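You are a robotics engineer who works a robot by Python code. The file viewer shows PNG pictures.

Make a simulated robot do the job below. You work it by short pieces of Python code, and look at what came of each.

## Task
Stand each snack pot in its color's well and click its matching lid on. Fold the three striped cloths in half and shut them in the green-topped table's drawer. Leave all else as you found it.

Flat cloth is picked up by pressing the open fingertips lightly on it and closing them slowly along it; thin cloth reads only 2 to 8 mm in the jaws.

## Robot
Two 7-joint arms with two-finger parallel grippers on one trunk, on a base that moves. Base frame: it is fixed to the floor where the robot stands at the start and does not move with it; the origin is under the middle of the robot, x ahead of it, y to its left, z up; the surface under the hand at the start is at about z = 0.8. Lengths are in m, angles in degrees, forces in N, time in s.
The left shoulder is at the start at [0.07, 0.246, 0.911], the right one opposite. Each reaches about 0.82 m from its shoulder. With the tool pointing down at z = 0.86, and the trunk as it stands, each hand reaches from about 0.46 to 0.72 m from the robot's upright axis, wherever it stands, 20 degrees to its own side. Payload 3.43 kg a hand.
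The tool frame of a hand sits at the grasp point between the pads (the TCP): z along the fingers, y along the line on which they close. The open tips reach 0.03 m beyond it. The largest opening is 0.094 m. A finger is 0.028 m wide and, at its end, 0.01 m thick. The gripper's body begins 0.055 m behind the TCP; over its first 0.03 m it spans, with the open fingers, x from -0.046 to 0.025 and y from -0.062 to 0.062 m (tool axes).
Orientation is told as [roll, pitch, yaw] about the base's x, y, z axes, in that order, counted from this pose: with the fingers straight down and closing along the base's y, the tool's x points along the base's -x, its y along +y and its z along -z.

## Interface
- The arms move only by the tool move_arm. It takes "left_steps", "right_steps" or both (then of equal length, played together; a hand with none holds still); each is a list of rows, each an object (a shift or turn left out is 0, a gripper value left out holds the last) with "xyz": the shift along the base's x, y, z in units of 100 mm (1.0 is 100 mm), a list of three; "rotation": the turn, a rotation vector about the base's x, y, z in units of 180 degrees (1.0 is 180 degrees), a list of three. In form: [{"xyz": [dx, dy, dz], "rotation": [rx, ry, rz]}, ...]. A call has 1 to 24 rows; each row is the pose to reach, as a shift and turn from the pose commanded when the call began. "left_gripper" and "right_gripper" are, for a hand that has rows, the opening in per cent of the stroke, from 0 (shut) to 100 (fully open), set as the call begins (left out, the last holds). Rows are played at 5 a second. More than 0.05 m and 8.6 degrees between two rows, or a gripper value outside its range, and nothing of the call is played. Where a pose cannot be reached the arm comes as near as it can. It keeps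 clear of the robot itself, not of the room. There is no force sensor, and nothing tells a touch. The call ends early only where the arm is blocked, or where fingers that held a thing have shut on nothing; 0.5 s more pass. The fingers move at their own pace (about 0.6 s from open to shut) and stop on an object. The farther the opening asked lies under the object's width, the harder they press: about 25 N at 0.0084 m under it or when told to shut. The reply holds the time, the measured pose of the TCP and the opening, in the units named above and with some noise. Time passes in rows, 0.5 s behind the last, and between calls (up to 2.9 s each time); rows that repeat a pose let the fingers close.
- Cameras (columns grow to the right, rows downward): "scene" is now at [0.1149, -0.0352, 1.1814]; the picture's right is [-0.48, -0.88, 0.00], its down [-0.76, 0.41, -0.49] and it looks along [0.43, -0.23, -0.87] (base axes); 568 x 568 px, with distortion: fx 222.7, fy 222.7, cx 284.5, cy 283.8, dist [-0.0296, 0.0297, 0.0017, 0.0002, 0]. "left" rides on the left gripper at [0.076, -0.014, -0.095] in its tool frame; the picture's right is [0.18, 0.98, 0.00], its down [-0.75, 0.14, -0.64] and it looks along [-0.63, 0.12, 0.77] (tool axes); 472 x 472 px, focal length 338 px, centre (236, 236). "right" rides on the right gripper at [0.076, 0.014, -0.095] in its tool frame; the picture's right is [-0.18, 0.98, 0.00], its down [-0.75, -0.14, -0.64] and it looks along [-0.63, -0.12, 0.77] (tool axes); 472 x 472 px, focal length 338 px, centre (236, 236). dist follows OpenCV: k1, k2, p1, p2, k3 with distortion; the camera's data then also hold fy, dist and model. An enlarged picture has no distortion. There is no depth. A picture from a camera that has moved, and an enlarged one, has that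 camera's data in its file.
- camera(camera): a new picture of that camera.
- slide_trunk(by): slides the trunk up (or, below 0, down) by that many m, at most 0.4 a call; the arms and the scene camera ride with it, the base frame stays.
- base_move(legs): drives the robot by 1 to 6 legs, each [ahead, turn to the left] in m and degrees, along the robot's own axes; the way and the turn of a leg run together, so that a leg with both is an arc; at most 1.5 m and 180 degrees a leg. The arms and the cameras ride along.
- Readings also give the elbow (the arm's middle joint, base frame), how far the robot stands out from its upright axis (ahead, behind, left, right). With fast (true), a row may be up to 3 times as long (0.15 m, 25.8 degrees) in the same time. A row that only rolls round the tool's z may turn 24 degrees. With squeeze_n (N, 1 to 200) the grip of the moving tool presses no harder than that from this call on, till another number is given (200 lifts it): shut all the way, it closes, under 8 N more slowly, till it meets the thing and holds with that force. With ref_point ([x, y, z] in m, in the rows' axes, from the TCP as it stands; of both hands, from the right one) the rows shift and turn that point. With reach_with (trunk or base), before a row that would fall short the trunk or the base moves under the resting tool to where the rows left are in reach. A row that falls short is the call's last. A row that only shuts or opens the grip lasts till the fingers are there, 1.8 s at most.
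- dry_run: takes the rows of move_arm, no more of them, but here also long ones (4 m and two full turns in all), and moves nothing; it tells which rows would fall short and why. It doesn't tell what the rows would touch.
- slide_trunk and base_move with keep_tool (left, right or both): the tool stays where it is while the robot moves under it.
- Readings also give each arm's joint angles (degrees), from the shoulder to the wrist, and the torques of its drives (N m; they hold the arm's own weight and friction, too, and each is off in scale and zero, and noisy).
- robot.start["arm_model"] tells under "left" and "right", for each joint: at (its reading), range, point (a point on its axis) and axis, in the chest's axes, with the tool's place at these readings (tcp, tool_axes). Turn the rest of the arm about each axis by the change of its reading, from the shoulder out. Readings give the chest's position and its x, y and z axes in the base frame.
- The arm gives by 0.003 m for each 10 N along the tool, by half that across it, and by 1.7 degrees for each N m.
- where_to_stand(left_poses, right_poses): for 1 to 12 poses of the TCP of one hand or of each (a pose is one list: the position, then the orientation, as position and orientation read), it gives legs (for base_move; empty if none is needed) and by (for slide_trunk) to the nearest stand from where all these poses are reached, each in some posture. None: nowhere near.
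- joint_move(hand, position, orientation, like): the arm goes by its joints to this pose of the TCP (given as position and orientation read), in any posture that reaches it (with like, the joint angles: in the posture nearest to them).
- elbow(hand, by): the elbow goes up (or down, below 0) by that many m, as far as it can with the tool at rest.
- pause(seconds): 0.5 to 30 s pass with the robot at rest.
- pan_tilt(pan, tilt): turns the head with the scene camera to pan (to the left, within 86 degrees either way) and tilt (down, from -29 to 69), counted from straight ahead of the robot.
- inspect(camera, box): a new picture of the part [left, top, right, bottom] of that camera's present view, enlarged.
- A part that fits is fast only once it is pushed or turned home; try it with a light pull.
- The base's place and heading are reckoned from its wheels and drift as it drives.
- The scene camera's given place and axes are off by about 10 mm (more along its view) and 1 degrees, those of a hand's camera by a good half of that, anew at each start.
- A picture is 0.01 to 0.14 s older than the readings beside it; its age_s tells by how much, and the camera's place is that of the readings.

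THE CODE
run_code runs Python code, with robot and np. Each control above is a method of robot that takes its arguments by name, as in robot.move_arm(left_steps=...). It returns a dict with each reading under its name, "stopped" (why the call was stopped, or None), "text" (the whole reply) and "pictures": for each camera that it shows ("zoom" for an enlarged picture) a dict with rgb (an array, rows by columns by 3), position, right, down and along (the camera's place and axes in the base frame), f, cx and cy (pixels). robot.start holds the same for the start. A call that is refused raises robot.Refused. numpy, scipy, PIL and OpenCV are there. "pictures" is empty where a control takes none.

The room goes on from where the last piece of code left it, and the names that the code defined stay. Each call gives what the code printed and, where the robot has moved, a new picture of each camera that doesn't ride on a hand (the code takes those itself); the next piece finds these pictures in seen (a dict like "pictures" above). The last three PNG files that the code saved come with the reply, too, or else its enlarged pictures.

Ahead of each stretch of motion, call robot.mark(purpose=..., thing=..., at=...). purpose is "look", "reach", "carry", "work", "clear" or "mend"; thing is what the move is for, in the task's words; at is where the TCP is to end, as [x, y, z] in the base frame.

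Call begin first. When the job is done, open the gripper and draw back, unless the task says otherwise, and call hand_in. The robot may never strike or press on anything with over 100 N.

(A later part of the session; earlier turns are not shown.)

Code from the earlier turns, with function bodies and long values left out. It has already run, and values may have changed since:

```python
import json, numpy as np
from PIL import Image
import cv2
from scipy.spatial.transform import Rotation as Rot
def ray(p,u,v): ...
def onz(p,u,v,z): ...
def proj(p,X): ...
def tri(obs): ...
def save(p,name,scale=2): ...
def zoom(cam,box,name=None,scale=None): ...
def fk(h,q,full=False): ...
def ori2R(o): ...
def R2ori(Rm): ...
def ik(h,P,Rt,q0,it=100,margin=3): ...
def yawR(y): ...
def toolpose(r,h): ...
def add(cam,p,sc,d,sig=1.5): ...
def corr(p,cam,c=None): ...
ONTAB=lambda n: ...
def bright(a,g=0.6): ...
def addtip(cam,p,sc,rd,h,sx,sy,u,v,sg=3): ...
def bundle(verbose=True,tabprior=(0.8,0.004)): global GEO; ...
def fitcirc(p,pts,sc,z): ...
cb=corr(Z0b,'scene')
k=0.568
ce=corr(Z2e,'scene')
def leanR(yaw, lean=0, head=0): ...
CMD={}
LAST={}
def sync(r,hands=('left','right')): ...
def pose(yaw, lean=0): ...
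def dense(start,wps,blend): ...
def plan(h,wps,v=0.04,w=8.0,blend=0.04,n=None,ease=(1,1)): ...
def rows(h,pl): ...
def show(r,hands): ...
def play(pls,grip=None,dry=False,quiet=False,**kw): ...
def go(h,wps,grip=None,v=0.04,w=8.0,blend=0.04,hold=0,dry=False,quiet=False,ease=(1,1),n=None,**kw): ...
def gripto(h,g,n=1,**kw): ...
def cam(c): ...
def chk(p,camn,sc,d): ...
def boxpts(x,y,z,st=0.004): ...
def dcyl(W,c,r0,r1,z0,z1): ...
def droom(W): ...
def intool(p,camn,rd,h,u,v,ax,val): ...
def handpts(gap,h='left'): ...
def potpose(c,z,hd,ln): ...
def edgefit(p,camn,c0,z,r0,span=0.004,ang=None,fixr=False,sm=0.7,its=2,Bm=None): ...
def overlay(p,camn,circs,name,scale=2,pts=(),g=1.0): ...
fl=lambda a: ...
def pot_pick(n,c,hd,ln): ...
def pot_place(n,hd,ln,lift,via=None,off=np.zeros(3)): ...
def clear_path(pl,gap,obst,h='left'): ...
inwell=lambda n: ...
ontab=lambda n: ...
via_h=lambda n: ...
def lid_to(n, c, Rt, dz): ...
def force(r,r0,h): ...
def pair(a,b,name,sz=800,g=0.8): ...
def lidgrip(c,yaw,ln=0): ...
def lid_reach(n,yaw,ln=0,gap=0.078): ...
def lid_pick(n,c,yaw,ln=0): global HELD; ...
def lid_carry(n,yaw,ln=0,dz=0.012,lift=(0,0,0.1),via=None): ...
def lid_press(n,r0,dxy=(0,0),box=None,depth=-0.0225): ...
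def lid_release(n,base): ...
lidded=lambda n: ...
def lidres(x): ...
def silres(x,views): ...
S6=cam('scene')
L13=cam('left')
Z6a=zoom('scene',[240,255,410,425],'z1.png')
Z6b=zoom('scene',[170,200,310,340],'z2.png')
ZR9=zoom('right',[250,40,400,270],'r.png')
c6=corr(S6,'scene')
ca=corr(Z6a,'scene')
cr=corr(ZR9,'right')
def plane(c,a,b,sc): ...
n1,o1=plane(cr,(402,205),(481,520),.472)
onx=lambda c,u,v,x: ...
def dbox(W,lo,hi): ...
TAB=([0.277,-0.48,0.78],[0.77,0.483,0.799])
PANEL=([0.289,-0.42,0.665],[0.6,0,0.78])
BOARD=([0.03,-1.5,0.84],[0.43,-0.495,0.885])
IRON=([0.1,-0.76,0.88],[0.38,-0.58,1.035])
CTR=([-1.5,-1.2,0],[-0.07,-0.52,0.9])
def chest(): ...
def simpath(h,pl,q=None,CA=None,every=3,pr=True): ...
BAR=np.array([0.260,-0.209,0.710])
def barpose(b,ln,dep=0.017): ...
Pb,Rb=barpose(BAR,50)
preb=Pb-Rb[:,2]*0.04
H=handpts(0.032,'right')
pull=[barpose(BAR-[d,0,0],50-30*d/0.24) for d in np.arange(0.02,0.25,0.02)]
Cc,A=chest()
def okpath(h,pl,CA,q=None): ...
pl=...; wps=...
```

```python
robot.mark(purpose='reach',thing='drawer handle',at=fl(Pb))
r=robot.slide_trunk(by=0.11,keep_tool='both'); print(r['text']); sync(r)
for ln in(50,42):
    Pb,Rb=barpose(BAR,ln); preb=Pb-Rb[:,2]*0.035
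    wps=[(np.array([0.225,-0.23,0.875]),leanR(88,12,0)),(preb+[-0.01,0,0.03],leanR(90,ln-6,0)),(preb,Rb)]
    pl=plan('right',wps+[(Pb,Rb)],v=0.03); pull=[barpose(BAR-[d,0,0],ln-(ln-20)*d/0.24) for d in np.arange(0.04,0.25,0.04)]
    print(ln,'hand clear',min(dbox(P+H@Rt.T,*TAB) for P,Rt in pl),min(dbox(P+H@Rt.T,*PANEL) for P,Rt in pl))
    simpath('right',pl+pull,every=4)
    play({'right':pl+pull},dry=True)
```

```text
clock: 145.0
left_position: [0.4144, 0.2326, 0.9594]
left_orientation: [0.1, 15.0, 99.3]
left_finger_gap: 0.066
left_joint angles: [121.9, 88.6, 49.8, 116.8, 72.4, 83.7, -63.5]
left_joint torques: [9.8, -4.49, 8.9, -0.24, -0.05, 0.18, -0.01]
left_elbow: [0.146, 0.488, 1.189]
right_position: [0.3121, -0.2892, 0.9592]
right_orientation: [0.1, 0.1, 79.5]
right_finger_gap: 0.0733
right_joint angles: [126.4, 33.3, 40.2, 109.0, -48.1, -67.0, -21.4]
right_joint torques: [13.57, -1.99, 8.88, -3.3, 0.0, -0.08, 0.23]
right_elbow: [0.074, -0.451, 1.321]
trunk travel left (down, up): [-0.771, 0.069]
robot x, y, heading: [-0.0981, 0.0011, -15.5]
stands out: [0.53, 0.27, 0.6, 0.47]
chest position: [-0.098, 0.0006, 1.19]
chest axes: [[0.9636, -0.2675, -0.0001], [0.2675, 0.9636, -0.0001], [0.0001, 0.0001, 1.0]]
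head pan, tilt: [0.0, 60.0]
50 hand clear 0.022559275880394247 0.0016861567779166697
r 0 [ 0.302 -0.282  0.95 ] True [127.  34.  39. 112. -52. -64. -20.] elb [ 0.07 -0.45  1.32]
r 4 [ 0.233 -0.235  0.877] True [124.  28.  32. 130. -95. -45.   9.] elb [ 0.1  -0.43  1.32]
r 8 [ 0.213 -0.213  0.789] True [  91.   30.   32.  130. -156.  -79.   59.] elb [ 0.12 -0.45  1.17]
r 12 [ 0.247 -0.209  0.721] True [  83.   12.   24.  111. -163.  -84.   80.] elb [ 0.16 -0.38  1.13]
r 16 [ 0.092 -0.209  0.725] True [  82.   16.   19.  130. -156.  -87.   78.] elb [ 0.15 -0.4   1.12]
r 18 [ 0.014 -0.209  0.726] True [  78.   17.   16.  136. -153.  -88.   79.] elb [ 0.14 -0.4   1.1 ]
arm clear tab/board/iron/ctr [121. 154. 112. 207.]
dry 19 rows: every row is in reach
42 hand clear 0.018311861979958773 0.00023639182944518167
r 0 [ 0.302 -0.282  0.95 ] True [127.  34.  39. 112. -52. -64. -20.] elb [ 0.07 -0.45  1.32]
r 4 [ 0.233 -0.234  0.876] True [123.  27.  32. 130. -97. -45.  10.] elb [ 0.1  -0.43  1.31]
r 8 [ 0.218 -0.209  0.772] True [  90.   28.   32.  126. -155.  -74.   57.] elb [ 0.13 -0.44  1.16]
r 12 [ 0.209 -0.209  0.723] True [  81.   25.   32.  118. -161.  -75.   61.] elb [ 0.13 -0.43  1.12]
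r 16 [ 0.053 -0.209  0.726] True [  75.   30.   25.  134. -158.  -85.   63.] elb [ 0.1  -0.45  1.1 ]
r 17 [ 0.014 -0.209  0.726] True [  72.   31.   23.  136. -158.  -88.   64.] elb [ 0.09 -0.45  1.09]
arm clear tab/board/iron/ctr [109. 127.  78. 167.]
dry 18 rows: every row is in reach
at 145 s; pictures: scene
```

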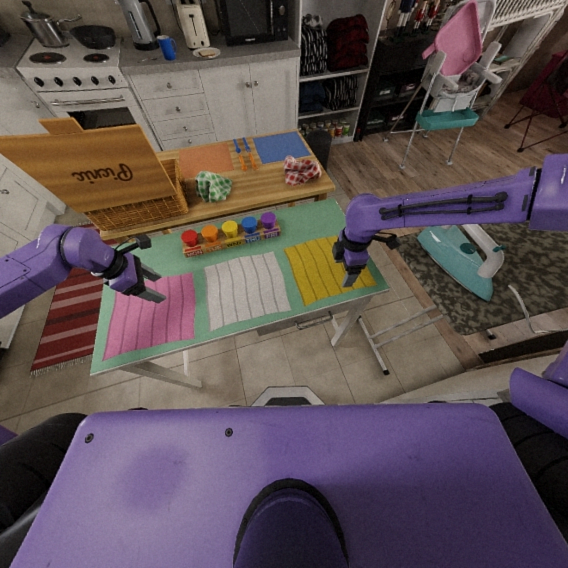

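```python
Pb,Rb=barpose(BAR,48,0.019); preb=Pb-Rb[:,2]*0.035
wps=[(np.array([0.22,-0.23,0.875]),leanR(88,12,0)),(preb+[-0.012,0,0.03],leanR(90,42,0)),(preb,Rb)]
robot.mark(purpose='reach',thing='drawer handle',at=fl(Pb))
r=go('right',wps,grip=0.028,v=0.04); print(r['right_elbow'],r['right_joint torques']); r0=r
R10=cam('right'); overlay(R10,'right',[],'r.png',pts=[BAR+[0,d,0] for d in(-0.05,-0.025,0,0.025,0.05)],g=0.8)
```

```text
right pos [0.2191, -0.2094, 0.7468] ori [-47.9, -0.1, 89.9] gap 0.0282 err mm [-0.8 -0.4  0.7] q [83.2, 20.9, 27.5, 120.2, -163.5, -86.5, 72.9]
[0.14, -0.415, 1.132] [10.48, -1.43, 5.08, 3.71, -0.57, -0.57, 0.18]
at 148 s; pictures: scene, r.png
```

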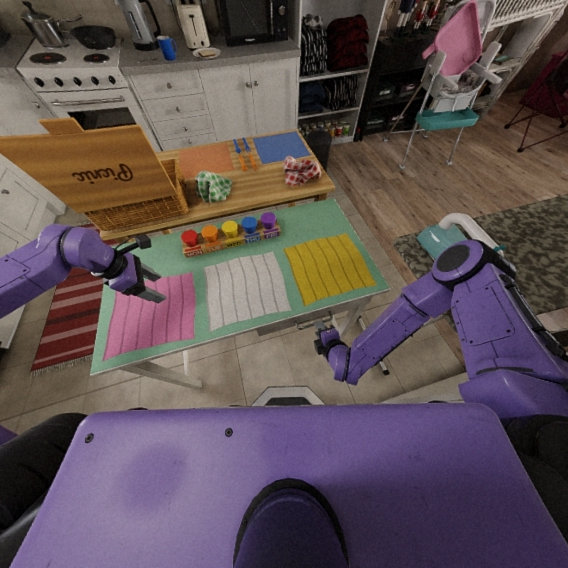

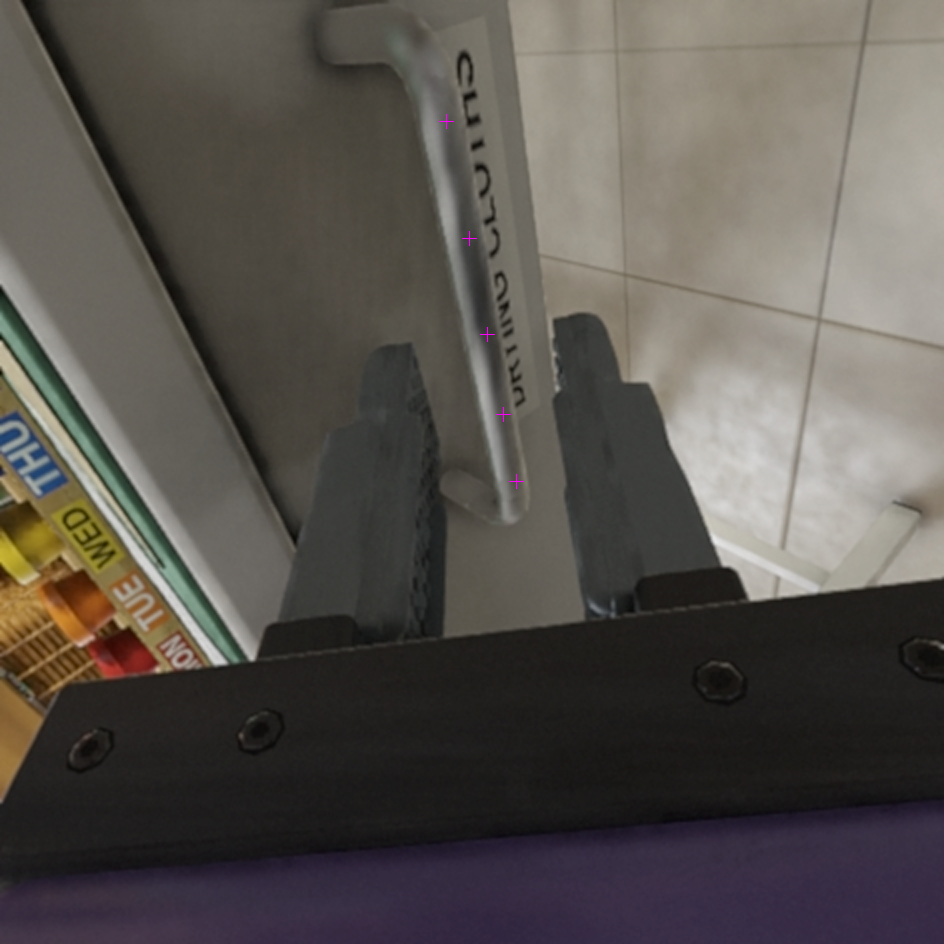

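```python
c10=corr(R10,'right'); n2,o2_=plane(c10,(440,125),(503,450),.5)
sol=np.linalg.solve(np.array([n1,n2,[0,1,0]]),[n1@o1,n2@o2_,-0.209]); print('bar',sol)
BAR=np.array([sol[0],-0.209,sol[2]])
print('panel foot',[ (lambda o,d:o+d*(BAR[2]-o[2])/d[2])(*ray(c10,u/2,v/2)) for u,v in[(330,36),(452,484)]])
Pb,Rb=barpose(BAR,48,0.019)
go('right',[(Pb,Rb)],v=0.015)
r0=gripto('right',0.0,squeeze_n=30)
assert 0.004<r0['right_finger_gap']<0.016
robot.mark(purpose='work',thing='drawer',at=fl(Pb-[0.23,0,0]))
lnf=lambda d:48-22*d/0.24
pl=[barpose(BAR-[d,0,0],lnf(d),0.019) for d in (0.008,0.02,0.04,0.06,0.08,0.10,0.12,0.135,0.14)]
r=play({'right':pl}); print('F',force(r,r0,'right'))
R11=cam('right'); save(R11,'r.png'); Z=zoom('scene',[230,270,400,420],'z1.png')
```

```text
bar [ 0.2601 -0.209   0.7122]
panel foot [array([ 0.2926, -0.2759,  0.7122]), array([ 0.2926, -0.1429,  0.7122])]
right pos [0.2454, -0.209, 0.7258] ori [-47.9, 0.0, 89.8] gap 0.0282 err mm [-0.6  0.   0.9] q [82.6, 16.3, 26.9, 113.0, -163.5, -81.2, 74.2]
right pos [0.2457, -0.2092, 0.726] ori [-47.9, 0.2, 89.9] gap 0.0098 err mm [-0.3 -0.2  1.1] q [82.7, 16.3, 26.8, 113.0, -163.5, -81.2, 74.0]
right pos [0.113, -0.2089, 0.7295] ori [-36.0, 0.1, 90.2] gap 0.0098 err mm [3.8 0.1 1.8] q [79.0, 21.3, 22.1, 128.7, -160.0, -91.0, 75.2]
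F [-16.1  -8.9   4.2]
at 152 s; pictures: scene, r.png, z1.png
```

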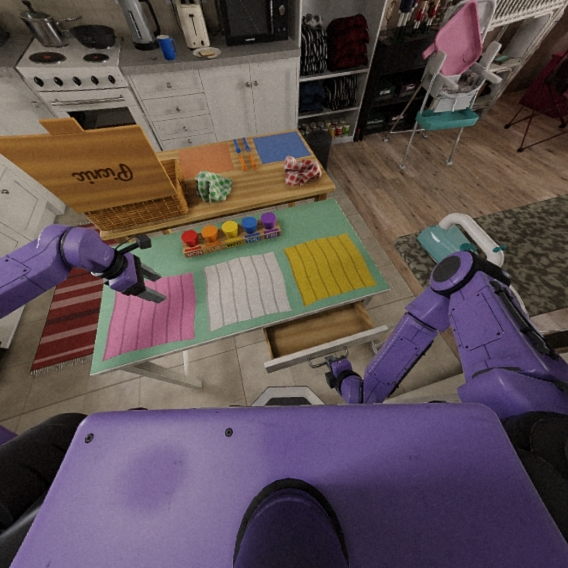

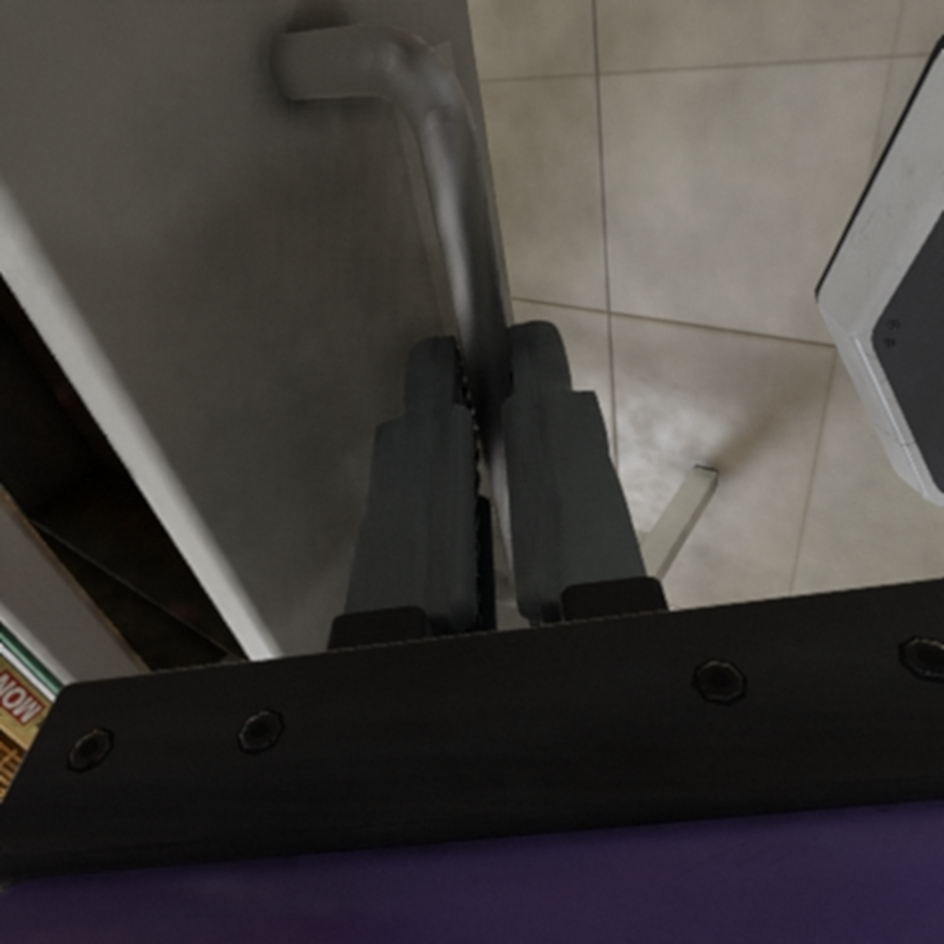

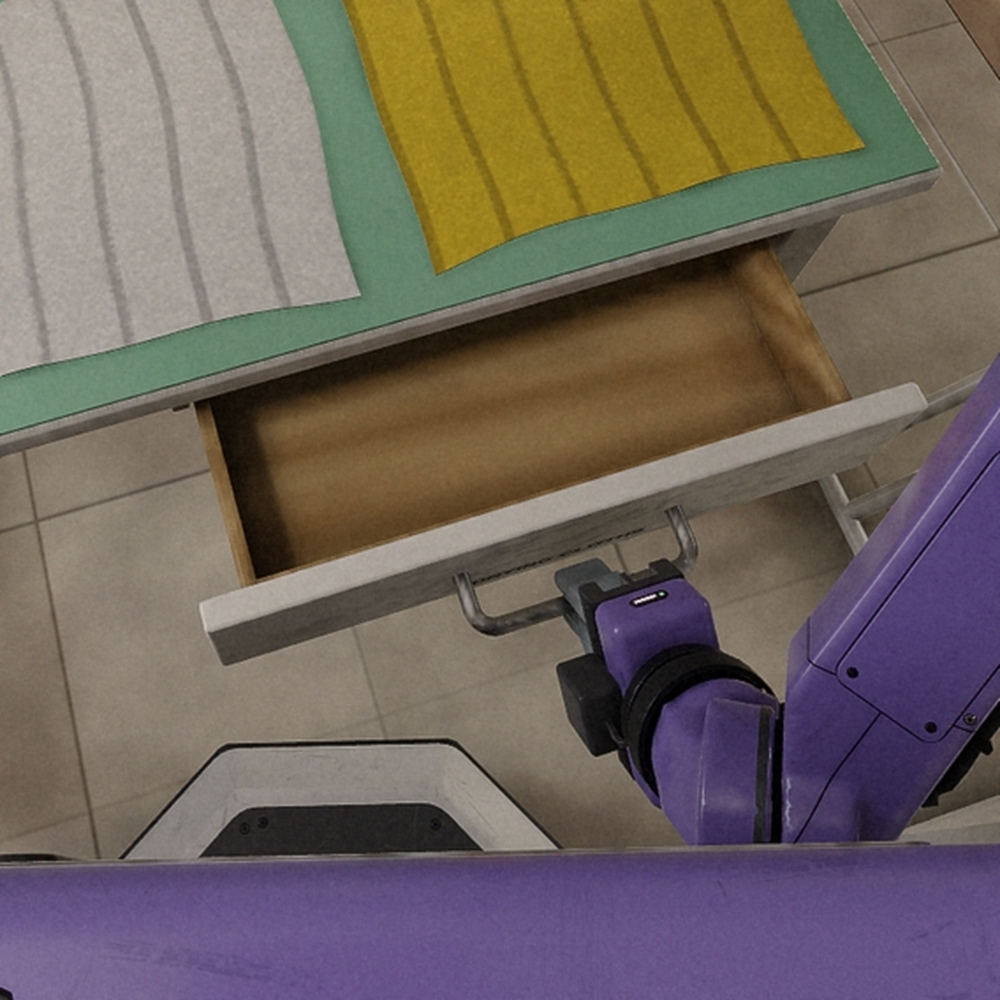

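```python
lnf=lambda d:max(48-22*d/0.24,22)
play({'right':[barpose(BAR-[d,0,0],lnf(d),0.019) for d in np.arange(0.16,0.281,0.02)]},dry=True)
dcur=0.14
for tgt in(0.19,0.225,0.255):
    ds=np.linspace(dcur,tgt,4)[1:]
    r=play({'right':[barpose(BAR-[d,0,0],lnf(d),0.019) for d in ds]}); dcur=tgt
    e=r['right_position'][0]-CMD['right'][0][0]; print(tgt,'lag',e,'elbow',r['right_elbow'])
    if e>0.0065: break
R11=cam('right'); save(R11,'r.png',1.5); Z7=zoom('scene',[235,265,405,435],'z1.png')
```

```text
dry 7 rows: every row is in reach
right pos [0.0641, -0.2088, 0.7307] ori [-31.5, 0.2, 90.3] gap 0.0098 err mm [3.6 0.2 2.2] q [75.8, 22.7, 20.1, 132.6, -159.3, -94.8, 76.1]
0.19 lag 0.0036438366629835822 elbow [0.123, -0.423, 1.098]
right pos [0.0303, -0.2087, 0.7315] ori [-28.2, 0.2, 90.3] gap 0.0098 err mm [3.9 0.3 2.5] q [73.2, 23.5, 18.7, 134.7, -158.8, -97.1, 76.7]
0.225 lag 0.003913242197783304 elbow [0.115, -0.425, 1.086]
right pos [0.0013, -0.2086, 0.7321] ori [-25.6, 0.2, 90.3] gap 0.0098 err mm [4.1 0.4 2.7] q [70.4, 24.2, 17.5, 136.0, -158.8, -99.4, 77.6]
0.255 lag 0.004093679539865453 elbow [0.108, -0.427, 1.074]
at 155 s; pictures: scene, r.png, z1.png
```

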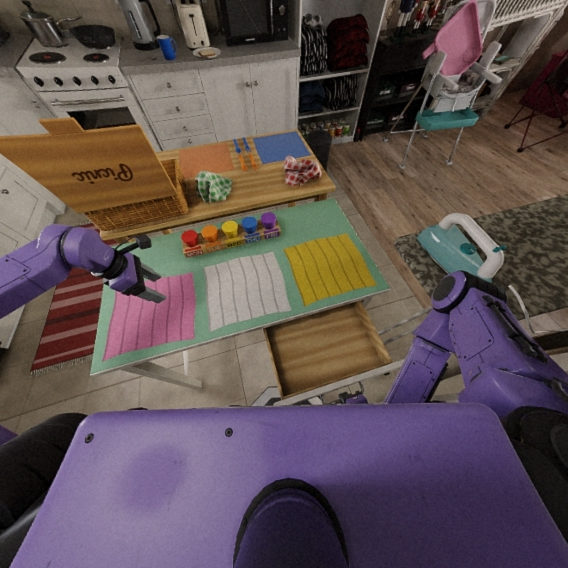

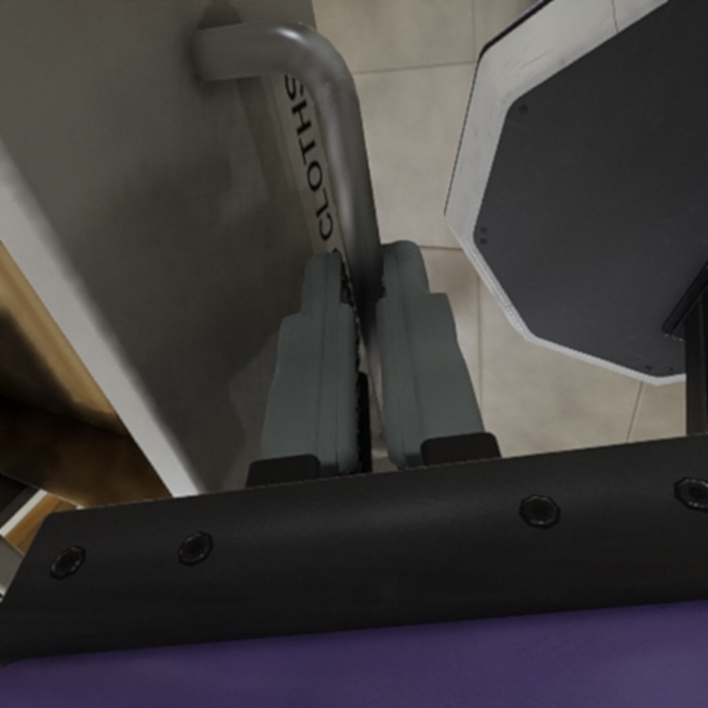

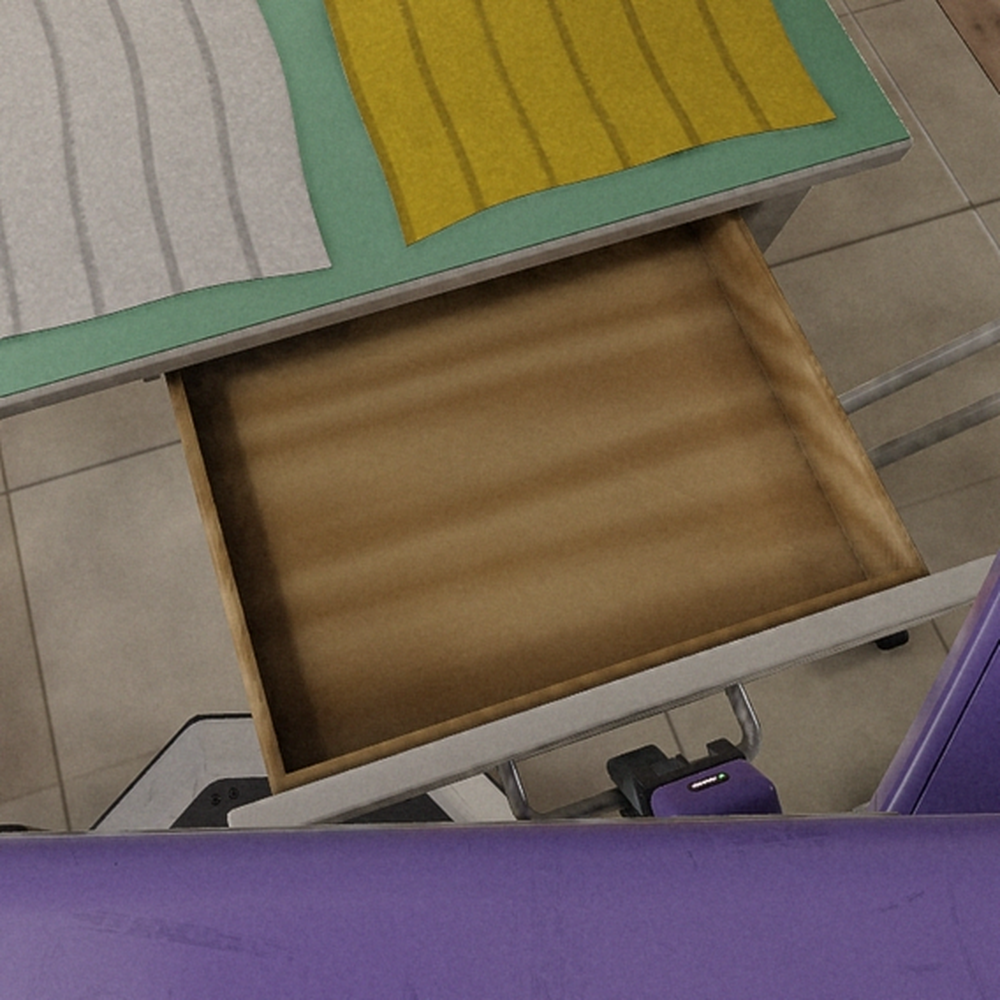

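```python
c7=corr(Z7,'scene'); print(c7['position'])
ony=lambda c,u,v,y:(lambda o,d:o+d*(y-o[1])/d[1])(*ray(c,u,v))
for nm,pts in dict(Lout=[(166,377),(272,793)],Lin=[(180,374),(285,775)]).items(): print(nm,[onz(c7,u*k,v*k,0.74) for u,v in pts])
yl=onz(c7,285*k,775*k,0.74)[1]; ylo=onz(c7,272*k,793*k,0.74)[1]
print('R top in',[ony(c7,u*k,v*k,-0.418-yl) for u,v in[(727,214),(913,570)]],'out',[ony(c7,u*k,v*k,-0.418-ylo) for u,v in[(737,212),(930,573)]])
print('floor',[ony(c7,u*k,v*k,-0.418-yl) for u,v in[(715,272),(785,410),(866,580)]])
cZ=corr(Z,'scene')
print('panel top front L',onx(cZ,207*k,631*k,0.2926-0.136),'R',onx(cZ,930*k,408*k,0.2926-0.136),'bottom',onx(cZ,224*k,666*k,0.2926-0.136))
def topview(p,camn,z,xr,yr,res=0.001,g=0.8):
    c=corr(p,camn); xs=np.arange(xr[1],xr[0],-res); ys=np.arange(yr[1],yr[0],-res); X,Y=np.meshgrid(xs,ys,indexing='ij')
    uv=proj(c,np.c_[X.ravel(),Y.ravel(),np.full(X.size,z)])-0.5
    im=cv2.remap(bright(p['rgb'],g),uv[:,0].reshape(X.shape).astype(np.float32),uv[:,1].reshape(X.shape).astype(np.float32),cv2.INTER_CUBIC)
    return im,xs,ys
def grid(im,xs,ys,st=0.05):
    im=im.copy()
    for x in np.arange(np.ceil(xs[-1]/st)*st,xs[0],st):
        i=int(np.argmin(abs(xs-x))); im[i,::6]=(255,255,255); cv2.putText(im,f'{x:.2f}',(2,i-2),0,0.45,(255,255,255),1)
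    for y in np.arange(np.ceil(ys[-1]/st)*st,ys[0],st):
        j=int(np.argmin(abs(ys-y))); im[::6,j]=(255,255,255); cv2.putText(im,f'{y:.2f}',(j+2,12),0,0.45,(255,255,255),1)
    return im
Z8=zoom('scene',[185,210,395,420]); im,xs,ys=topview(Z8,'scene',0.8003,(0.24,0.62),(-0.5,0.2),0.0005); Image.fromarray(grid(im,xs,ys)).save('t.png')
```

```text
[ 0.0209 -0.0327  1.4735]
Lout [array([ 0.2846, -0.0251,  0.74  ]), array([ 0.06  , -0.0241,  0.74  ])]
Lin [array([ 0.284 , -0.0333,  0.74  ]), array([ 0.0658, -0.0326,  0.74  ])]
R top in [array([ 0.2861, -0.3854,  0.7368]), array([ 0.0632, -0.3854,  0.7373])] out [array([ 0.287 , -0.3939,  0.7328]), array([ 0.0593, -0.3939,  0.736 ])]
floor [array([ 0.27  , -0.3854,  0.6819]), array([ 0.1734, -0.3854,  0.6826]), array([ 0.0696, -0.3854,  0.6769])]
panel top front L [ 0.1566 -0.0023  0.7667] R [ 0.1566 -0.4235  0.7559] bottom [ 0.1566 -0.0021  0.6521]
at 155 s; pictures: t.png
```

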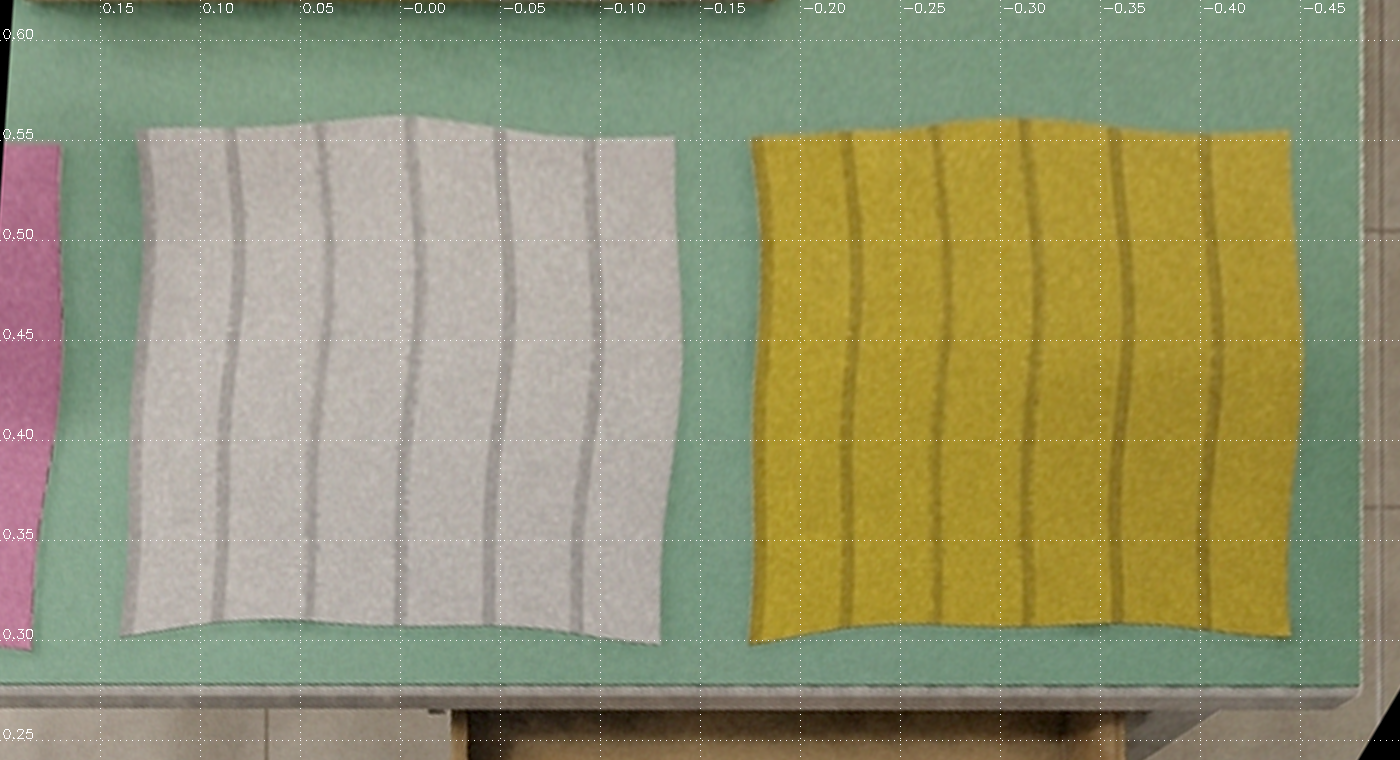

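```python
DPAN=([0.041,-0.423,0.655],[0.069,-0.001,0.765]); DL=([0.06,-0.034,0.66],[0.3,-0.023,0.74]); DRW=([0.06,-0.395,0.66],[0.3,-0.384,0.74]); DFL=([0.06,-0.39,0.66],[0.4,-0.03,0.682])
def hclear(pl,gap,h,boxes):
    H=handpts(gap,h); return [round(1000*min(dbox(P+H@Rt.T,*b) for P,Rt in pl)) for b in boxes]
WL=np.array([0.431,0.104]); WR=np.array([0.4265,-0.104])
wpsR=[(np.array([-0.012,-0.205,0.772]),leanR(90,22,0)),(np.array([-0.002,-0.165,0.825]),leanR(90,4,0)),(np.array([0.2,-0.13,0.89]),yawR(90)),(np.r_[WR-[0.01,0],0.885],yawR(90)),(np.r_[WR,0.85],yawR(90))]
plR=plan('right',wpsR,v=0.04,blend=0.04); print(len(plR),hclear(plan('right',wpsR,v=0.008,blend=0.04),0.034,'right',[DPAN,TAB]))
plL=plan('left',[(np.r_[WL+[0,0.02],0.90],yawR(91)),(np.r_[WL,0.85],yawR(90))],n=len(plR))
simpath('right',plR,every=2)
play({'left':plL,'right':plR},dry=True)
```

```text
16 [7, 21]
r 0 [-0.007 -0.207  0.751] True [  73.   25.   17.  140. -157. -100.   77.] elb [ 0.11 -0.43  1.08]
r 1 [-0.009 -0.196  0.782] False [  78.   14.   19.  143. -145.  -98.   83.] elb [ 0.15 -0.38  1.11]
r 2 [-0.005 -0.18   0.806] False [  85.    9.   27.  143. -132.  -84.   75.] elb [ 0.17 -0.36  1.14]
r 3 [ 0.017 -0.163  0.829] False [  95.   11.   36.  143. -115.  -70.   57.] elb [ 0.17 -0.37  1.19]
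r 4 [ 0.053 -0.155  0.843] False [ 103.   14.   40.  143. -107.  -64.   47.] elb [ 0.16 -0.38  1.24]
r 5 [ 0.091 -0.149  0.855] False [ 110.   17.   42.  143. -100.  -60.   39.] elb [ 0.15 -0.39  1.27]
r 6 [ 0.128 -0.142  0.867] True [113.  17.  45. 138. -90. -57.  28.] elb [ 0.15 -0.39  1.28]
r 8 [ 0.204 -0.13   0.887] True [114.  16.  50. 125. -72. -59.   9.] elb [ 0.15 -0.38  1.29]
r 10 [ 0.284 -0.12   0.888] True [109.  13.  53. 108. -62. -63.  -3.] elb [ 0.16 -0.37  1.27]
r 12 [ 0.363 -0.11   0.886] True [103.   6.  56.  87. -54. -70. -14.] elb [ 0.18 -0.34  1.24]
r 14 [ 0.423 -0.104  0.863] True [ 94.  -1.  58.  66. -51. -74. -24.] elb [ 0.19 -0.3   1.2 ]
r 15 [ 0.426 -0.104  0.85 ] True [ 92.  -3.  58.  63. -51. -74. -25.] elb [ 0.19 -0.3   1.19]
arm clear tab/board/iron/ctr [181. 140.  96. 179.]
dry 16 rows: right hand would fall short: row 2, 3, 4, 5, 6, 7, 8, 9, 10, 11 (row 2: joint 4 at its end (1 is at the shoulder); short by 0.018 m and 2.0 degrees; another posture of the arm reaches the last pose; with reach_with the robot looks for a place from which the rows are in reach)
at 155 s; pictures: scene
```

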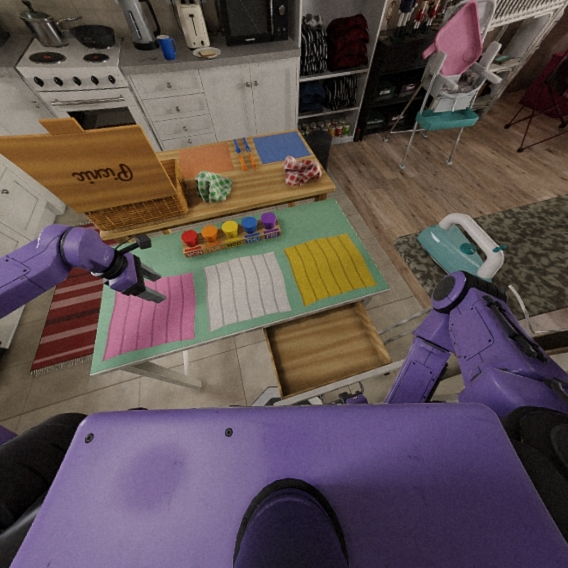

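```python
for j4 in(2,20,40,136,143):
    pts=fk('right',[80,20,20,j4,0,-80,0],True)[2]; print(j4,np.linalg.norm(pts[5]-pts[1]))
CA=chest(); print(CA[0]+CA[1]@np.array([0.07,-0.246,0]))
cands={
'left':[(np.array([-0.009,-0.185,0.755]),leanR(90,22,0)),(np.array([0.0,-0.085,0.803]),leanR(90,4,0)),(np.array([0.10,-0.08,0.815]),yawR(90))],
'left2':[(np.array([-0.009,-0.18,0.752]),leanR(90,20,0)),(np.array([0.005,-0.10,0.803]),leanR(90,-8,0)),(np.array([0.10,-0.09,0.815]),leanR(90,-8,0))],
'back':[(np.array([-0.006,-0.19,0.752]),leanR(90,14,0)),(np.array([0.005,-0.15,0.803]),leanR(90,-22,0)),(np.array([0.10,-0.13,0.815]),leanR(90,-12,0))],
}
for nm,w in cands.items():
    wps=w+[(np.array([0.23,-0.10,0.87]),yawR(90)),(np.r_[WR-[0.01,0],0.878],yawR(90)),(np.r_[WR,0.85],yawR(90))]
    pl=plan('right',wps,v=0.035,blend=0.03); print(nm,len(pl),hclear(plan('right',wps,v=0.008,blend=0.03),0.026,'right',[DPAN,TAB]),okpath('right',pl,CA))
    play({'right':pl},dry=True)
```

```text
2 0.6249666281889394
20 0.6249009642316236
40 0.6068882975094824
136 0.29179606950446557
143 0.25785032140031416
[-0.0956 -0.2547  1.1911]
left 19 [10, 21] (True, array([  70.,    3.,   20.,   63., -155., -102.,  -18.]), array([ 85.,  24.,  80., 142., -67., -86.,  76.]))
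dry 19 rows: right hand would fall short: row 4, 5, 6, 7, 8, 9, 10, 11, 12, 13, 14, 15, 16, 17, 18, 19 (row 4: the arm would meet the robot's body; short by 0.017 m and 3.0 degrees; another posture of the arm reaches the last pose; with reach_with the robot looks for a place from which the rows are in reach)
left2 19 [6, 21] (True, array([  70.,    1.,   20.,   63., -154.,  -99.,  -20.]), array([ 94.,  24.,  72., 142., -62., -75.,  76.]))
dry 19 rows: right hand would fall short: row 4, 5, 6, 7, 8, 9, 10, 11, 12, 13, 14, 15, 16, 17, 18, 19 (row 4: the arm would meet the robot's body; short by 0.008 m and 2.0 degrees; another posture of the arm reaches the last pose; with reach_with the robot looks for a place from which the rows are in reach)
back 20 [5, 21] (True, array([  73.,   -3.,   19.,   63., -154.,  -94.,  -25.]), array([110.,  23.,  58., 143., -51., -50.,  75.]))
dry 20 rows: every row is in reach
at 155 s; pictures: scene
```

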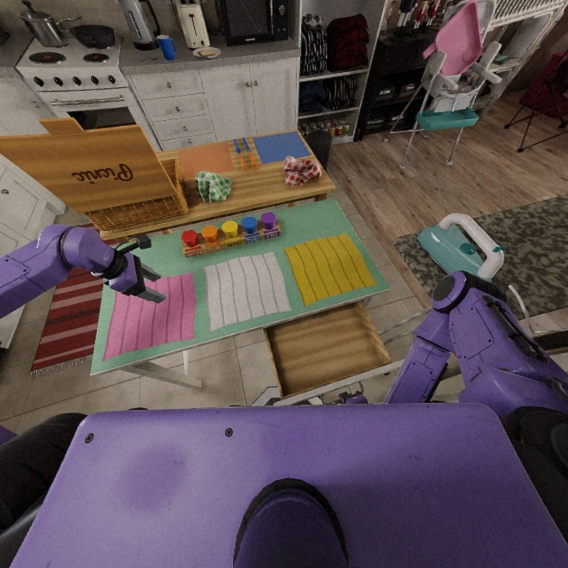

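```python
wpsR=[(np.array([-0.008,-0.195,0.755]),leanR(90,13,0)),(np.array([0.002,-0.15,0.812]),leanR(90,-28,0)),(np.array([0.10,-0.13,0.825]),leanR(90,-14,0)),(np.array([0.23,-0.11,0.872]),yawR(90)),(np.r_[WR-[0.01,0],0.878],yawR(90)),(np.r_[WR,0.85],yawR(90))]
plR=plan('right',wpsR,v=0.04,blend=0.03); print(len(plR),hclear(plan('right',wpsR,v=0.008,blend=0.03),0.026,'right',[DPAN,TAB]))
plL=plan('left',[(np.r_[WL+[0,0.02],0.90],yawR(91)),(np.r_[WL,0.85],yawR(90))],n=len(plR))
d=play({'left':plL,'right':plR},dry=True); assert 'every row' in d['text']
robot.mark(purpose='clear',thing='drawer handle',at=[0.002,-0.15,0.812])
# ease the pull off while the fingers open
play({'right':[(CMD['right'][0]+[0.003,0,0.002],CMD['right'][1])]},{'right':0.025},quiet=True)
robot.mark(purpose='reach',thing='white striped cloth',at=fl(np.r_[WR,0.828]))
play({'left':plL[:9],'right':plR[:9]},{'left':0.045},quiet=True)
r=play({'left':plL[9:],'right':plR[9:]},{'right':0.045})
L14=cam('left'); R12=cam('right'); pair(L14,R12,'h.png',944,1)
S7=cam('scene'); save(S7,'s.png')
```

```text
20 [11, 21]
dry 20 rows: every row is in reach
left pos [0.4308, 0.104, 0.8515] ori [-0.1, 0.1, 89.9] gap 0.0449 err mm [-0.2  0.   1.5] q [101.7, 48.0, 50.6, 102.6, 72.7, 68.6, -42.0]
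right pos [0.4262, -0.1043, 0.8512] ori [0.1, -0.2, 90.1] gap 0.0448 err mm [-0.3 -0.3  1.2] q [92.2, -2.6, 57.6, 62.6, -50.8, -73.8, -25.1]
at 162 s; pictures: scene, h.png, s.png
```

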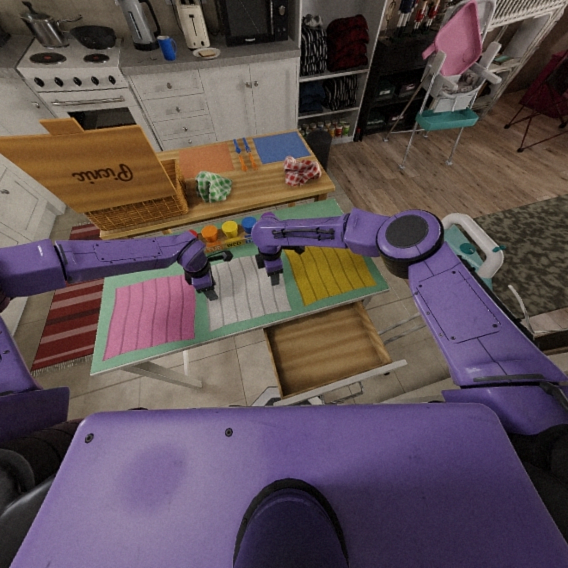

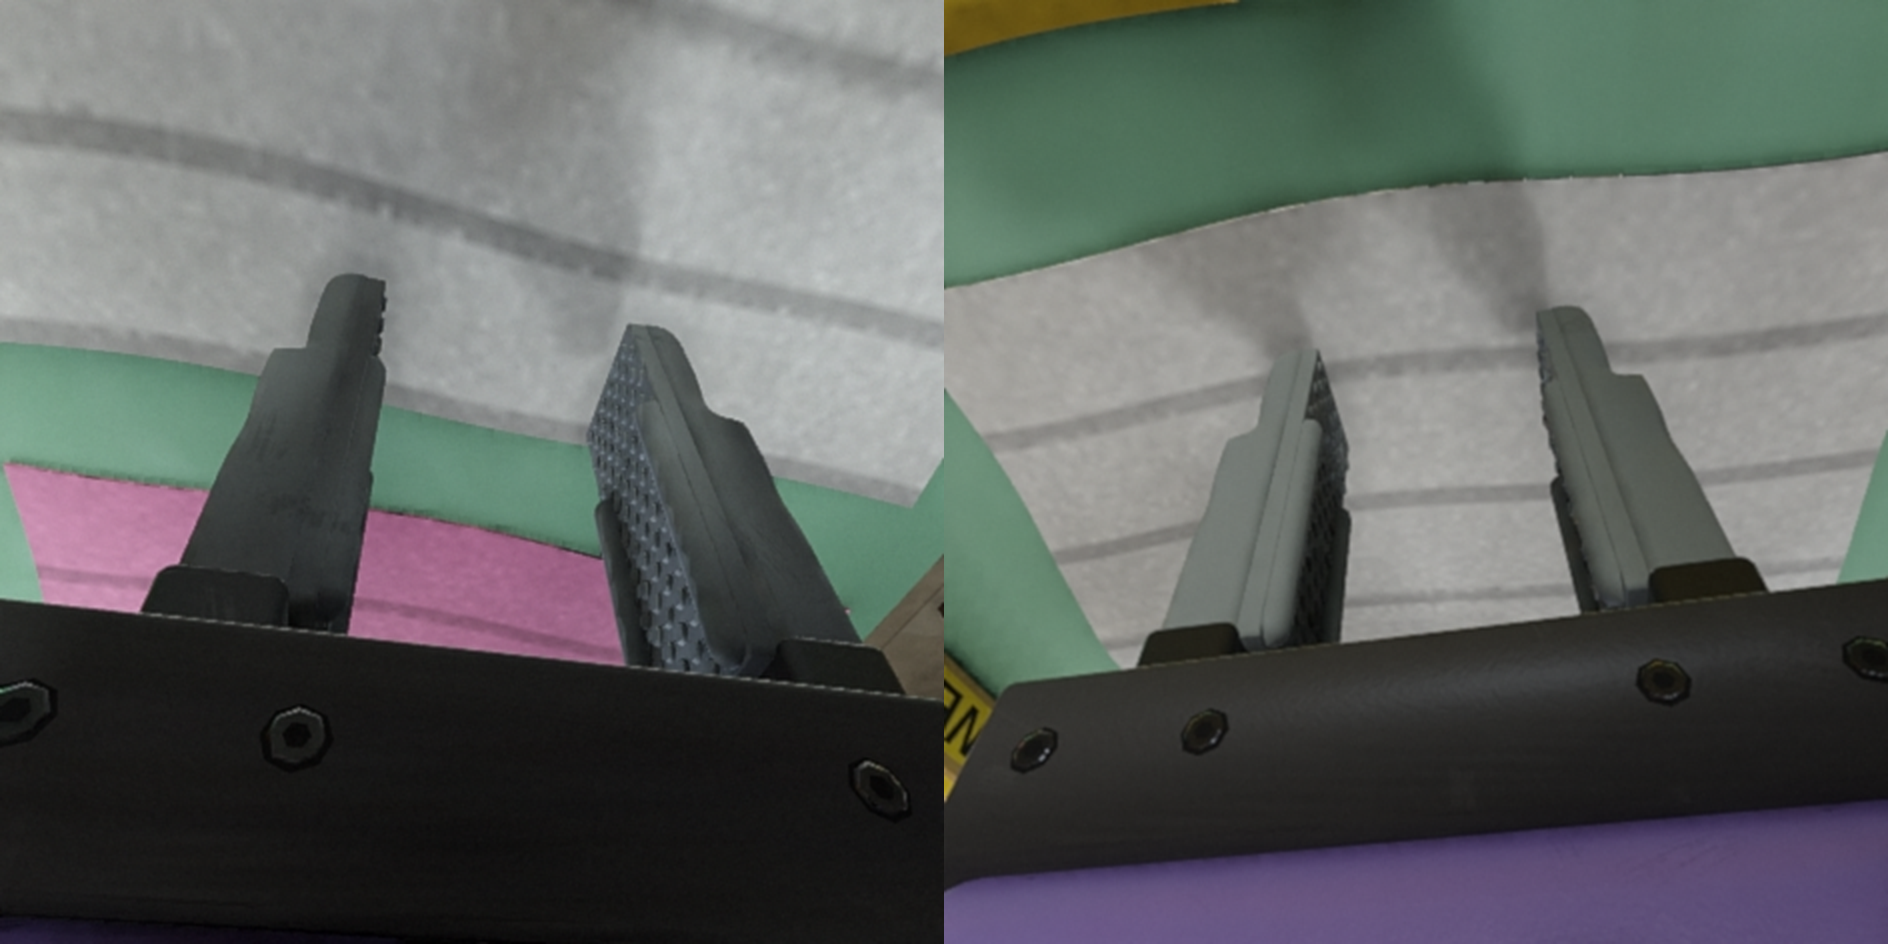

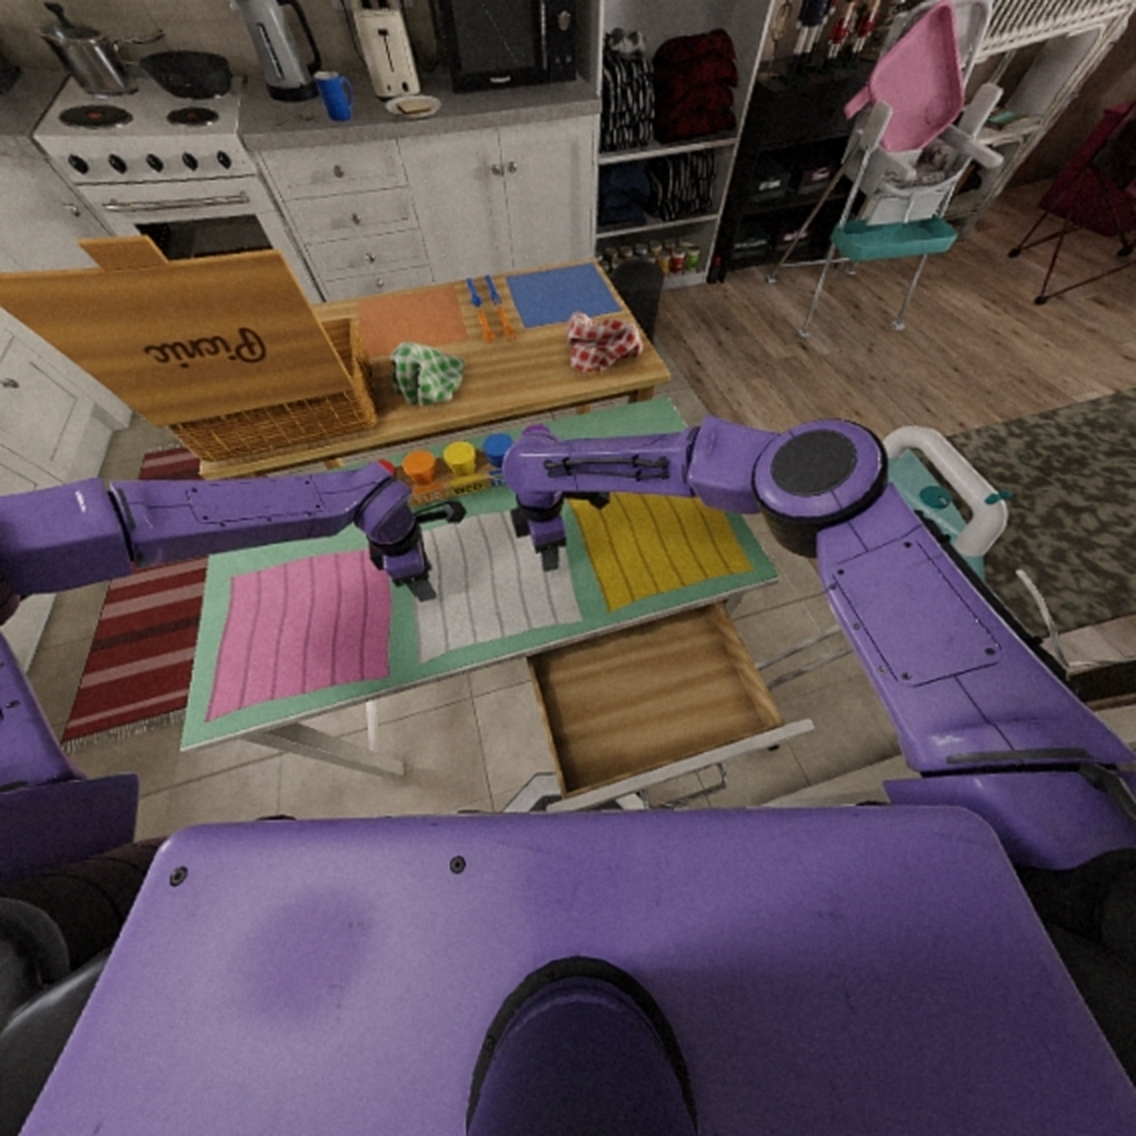

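```python
def both(wl,wr,v=0.035,blend=0.04,w=8.0,ease=(1,1)):
    n=max(len(plan('left',wl,v,w,blend,ease=ease)),len(plan('right',wr,v,w,blend,ease=ease)))
    return {'left':plan('left',wl,v,w,blend,n=n,ease=ease),'right':plan('right',wr,v,w,blend,n=n,ease=ease)}
Y90=yawR(90)
play(both([([0.38,0.07,0.96],Y90),([0.24,-0.105,0.92],Y90),([0.2,-0.105,0.82],Y90),([0.14,-0.105,0.725],leanR(90,25,0))],[([0.38,-0.138,0.96],Y90),([0.24,-0.313,0.92],Y90),([0.2,-0.313,0.82],Y90),([0.14,-0.313,0.725],leanR(90,25,0))]),dry=True)
r0=dict(LAST)
robot.mark(purpose='reach',thing='white striped cloth',at=fl(np.r_[WR,0.828]))
ZP=0.8272
r=play({'left':[(np.r_[WL,z],Y90) for z in(0.839,0.831,ZP)],'right':[(np.r_[WR,z],Y90) for z in(0.839,0.831,ZP)]})
print(force(r,r0,'left'),force(r,r0,'right'))
L15=cam('left'); R13=cam('right'); pair(L15,R13,'h.png',800,1)
```

```text
dry 18 rows: every row is in reach
left pos [0.4302, 0.1036, 0.8312] ori [-0.2, 0.0, 90.0] gap 0.0448 err mm [-0.8 -0.4  4. ] q [98.8, 46.6, 50.5, 100.5, 72.1, 66.0, -40.7]
right pos [0.4265, -0.1045, 0.8315] ori [-0.1, 0.0, 90.0] gap 0.0448 err mm [ 0.  -0.5  4.3] q [89.7, -3.9, 56.4, 59.7, -51.7, -72.1, -26.6]
[-1.7  0.9 -5.1] [ 0.1  1.1 -7.2]
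at 163 s; pictures: scene, h.png
```

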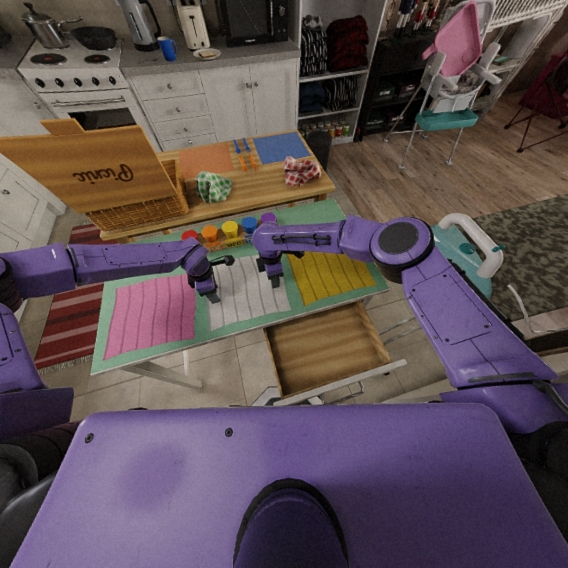

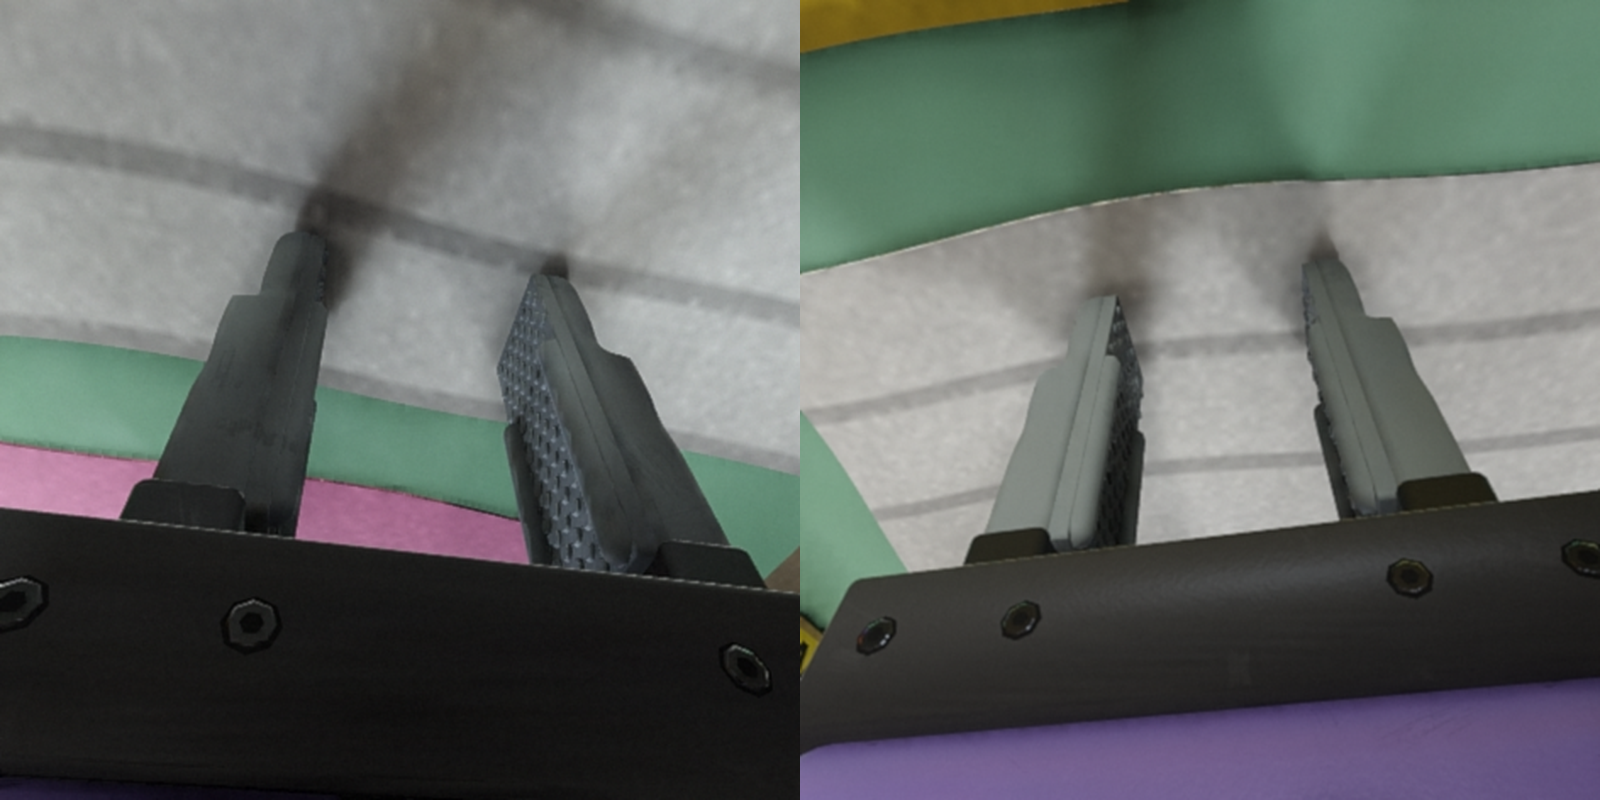

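```python
robot.mark(purpose='work',thing='white striped cloth',at=fl(np.r_[WR,0.831]))
t0=LAST['clock']
r=play({h:[CMD[h]] for h in('left','right')},{'left':0,'right':0},squeeze_n=7.5); print(r['clock']-t0)
L15=cam('left'); R13=cam('right'); pair(L15,R13,'h.png',800,1)
Z=zoom('scene',[190,235,310,355],'z1.png')
```

```text
left pos [0.4306, 0.1032, 0.8313] ori [-0.3, 0.2, 89.9] gap 0.0033 err mm [-0.4 -0.8  4.1] q [98.8, 46.7, 50.5, 100.6, 72.2, 65.8, -40.7]
right pos [0.426, -0.1035, 0.8315] ori [-0.2, 0.0, 89.9] gap 0.0027 err mm [-0.5  0.5  4.3] q [90.0, -4.1, 56.1, 60.0, -51.6, -71.7, -26.2]
4.200000000000017
at 167 s; pictures: scene, h.png, z1.png
```

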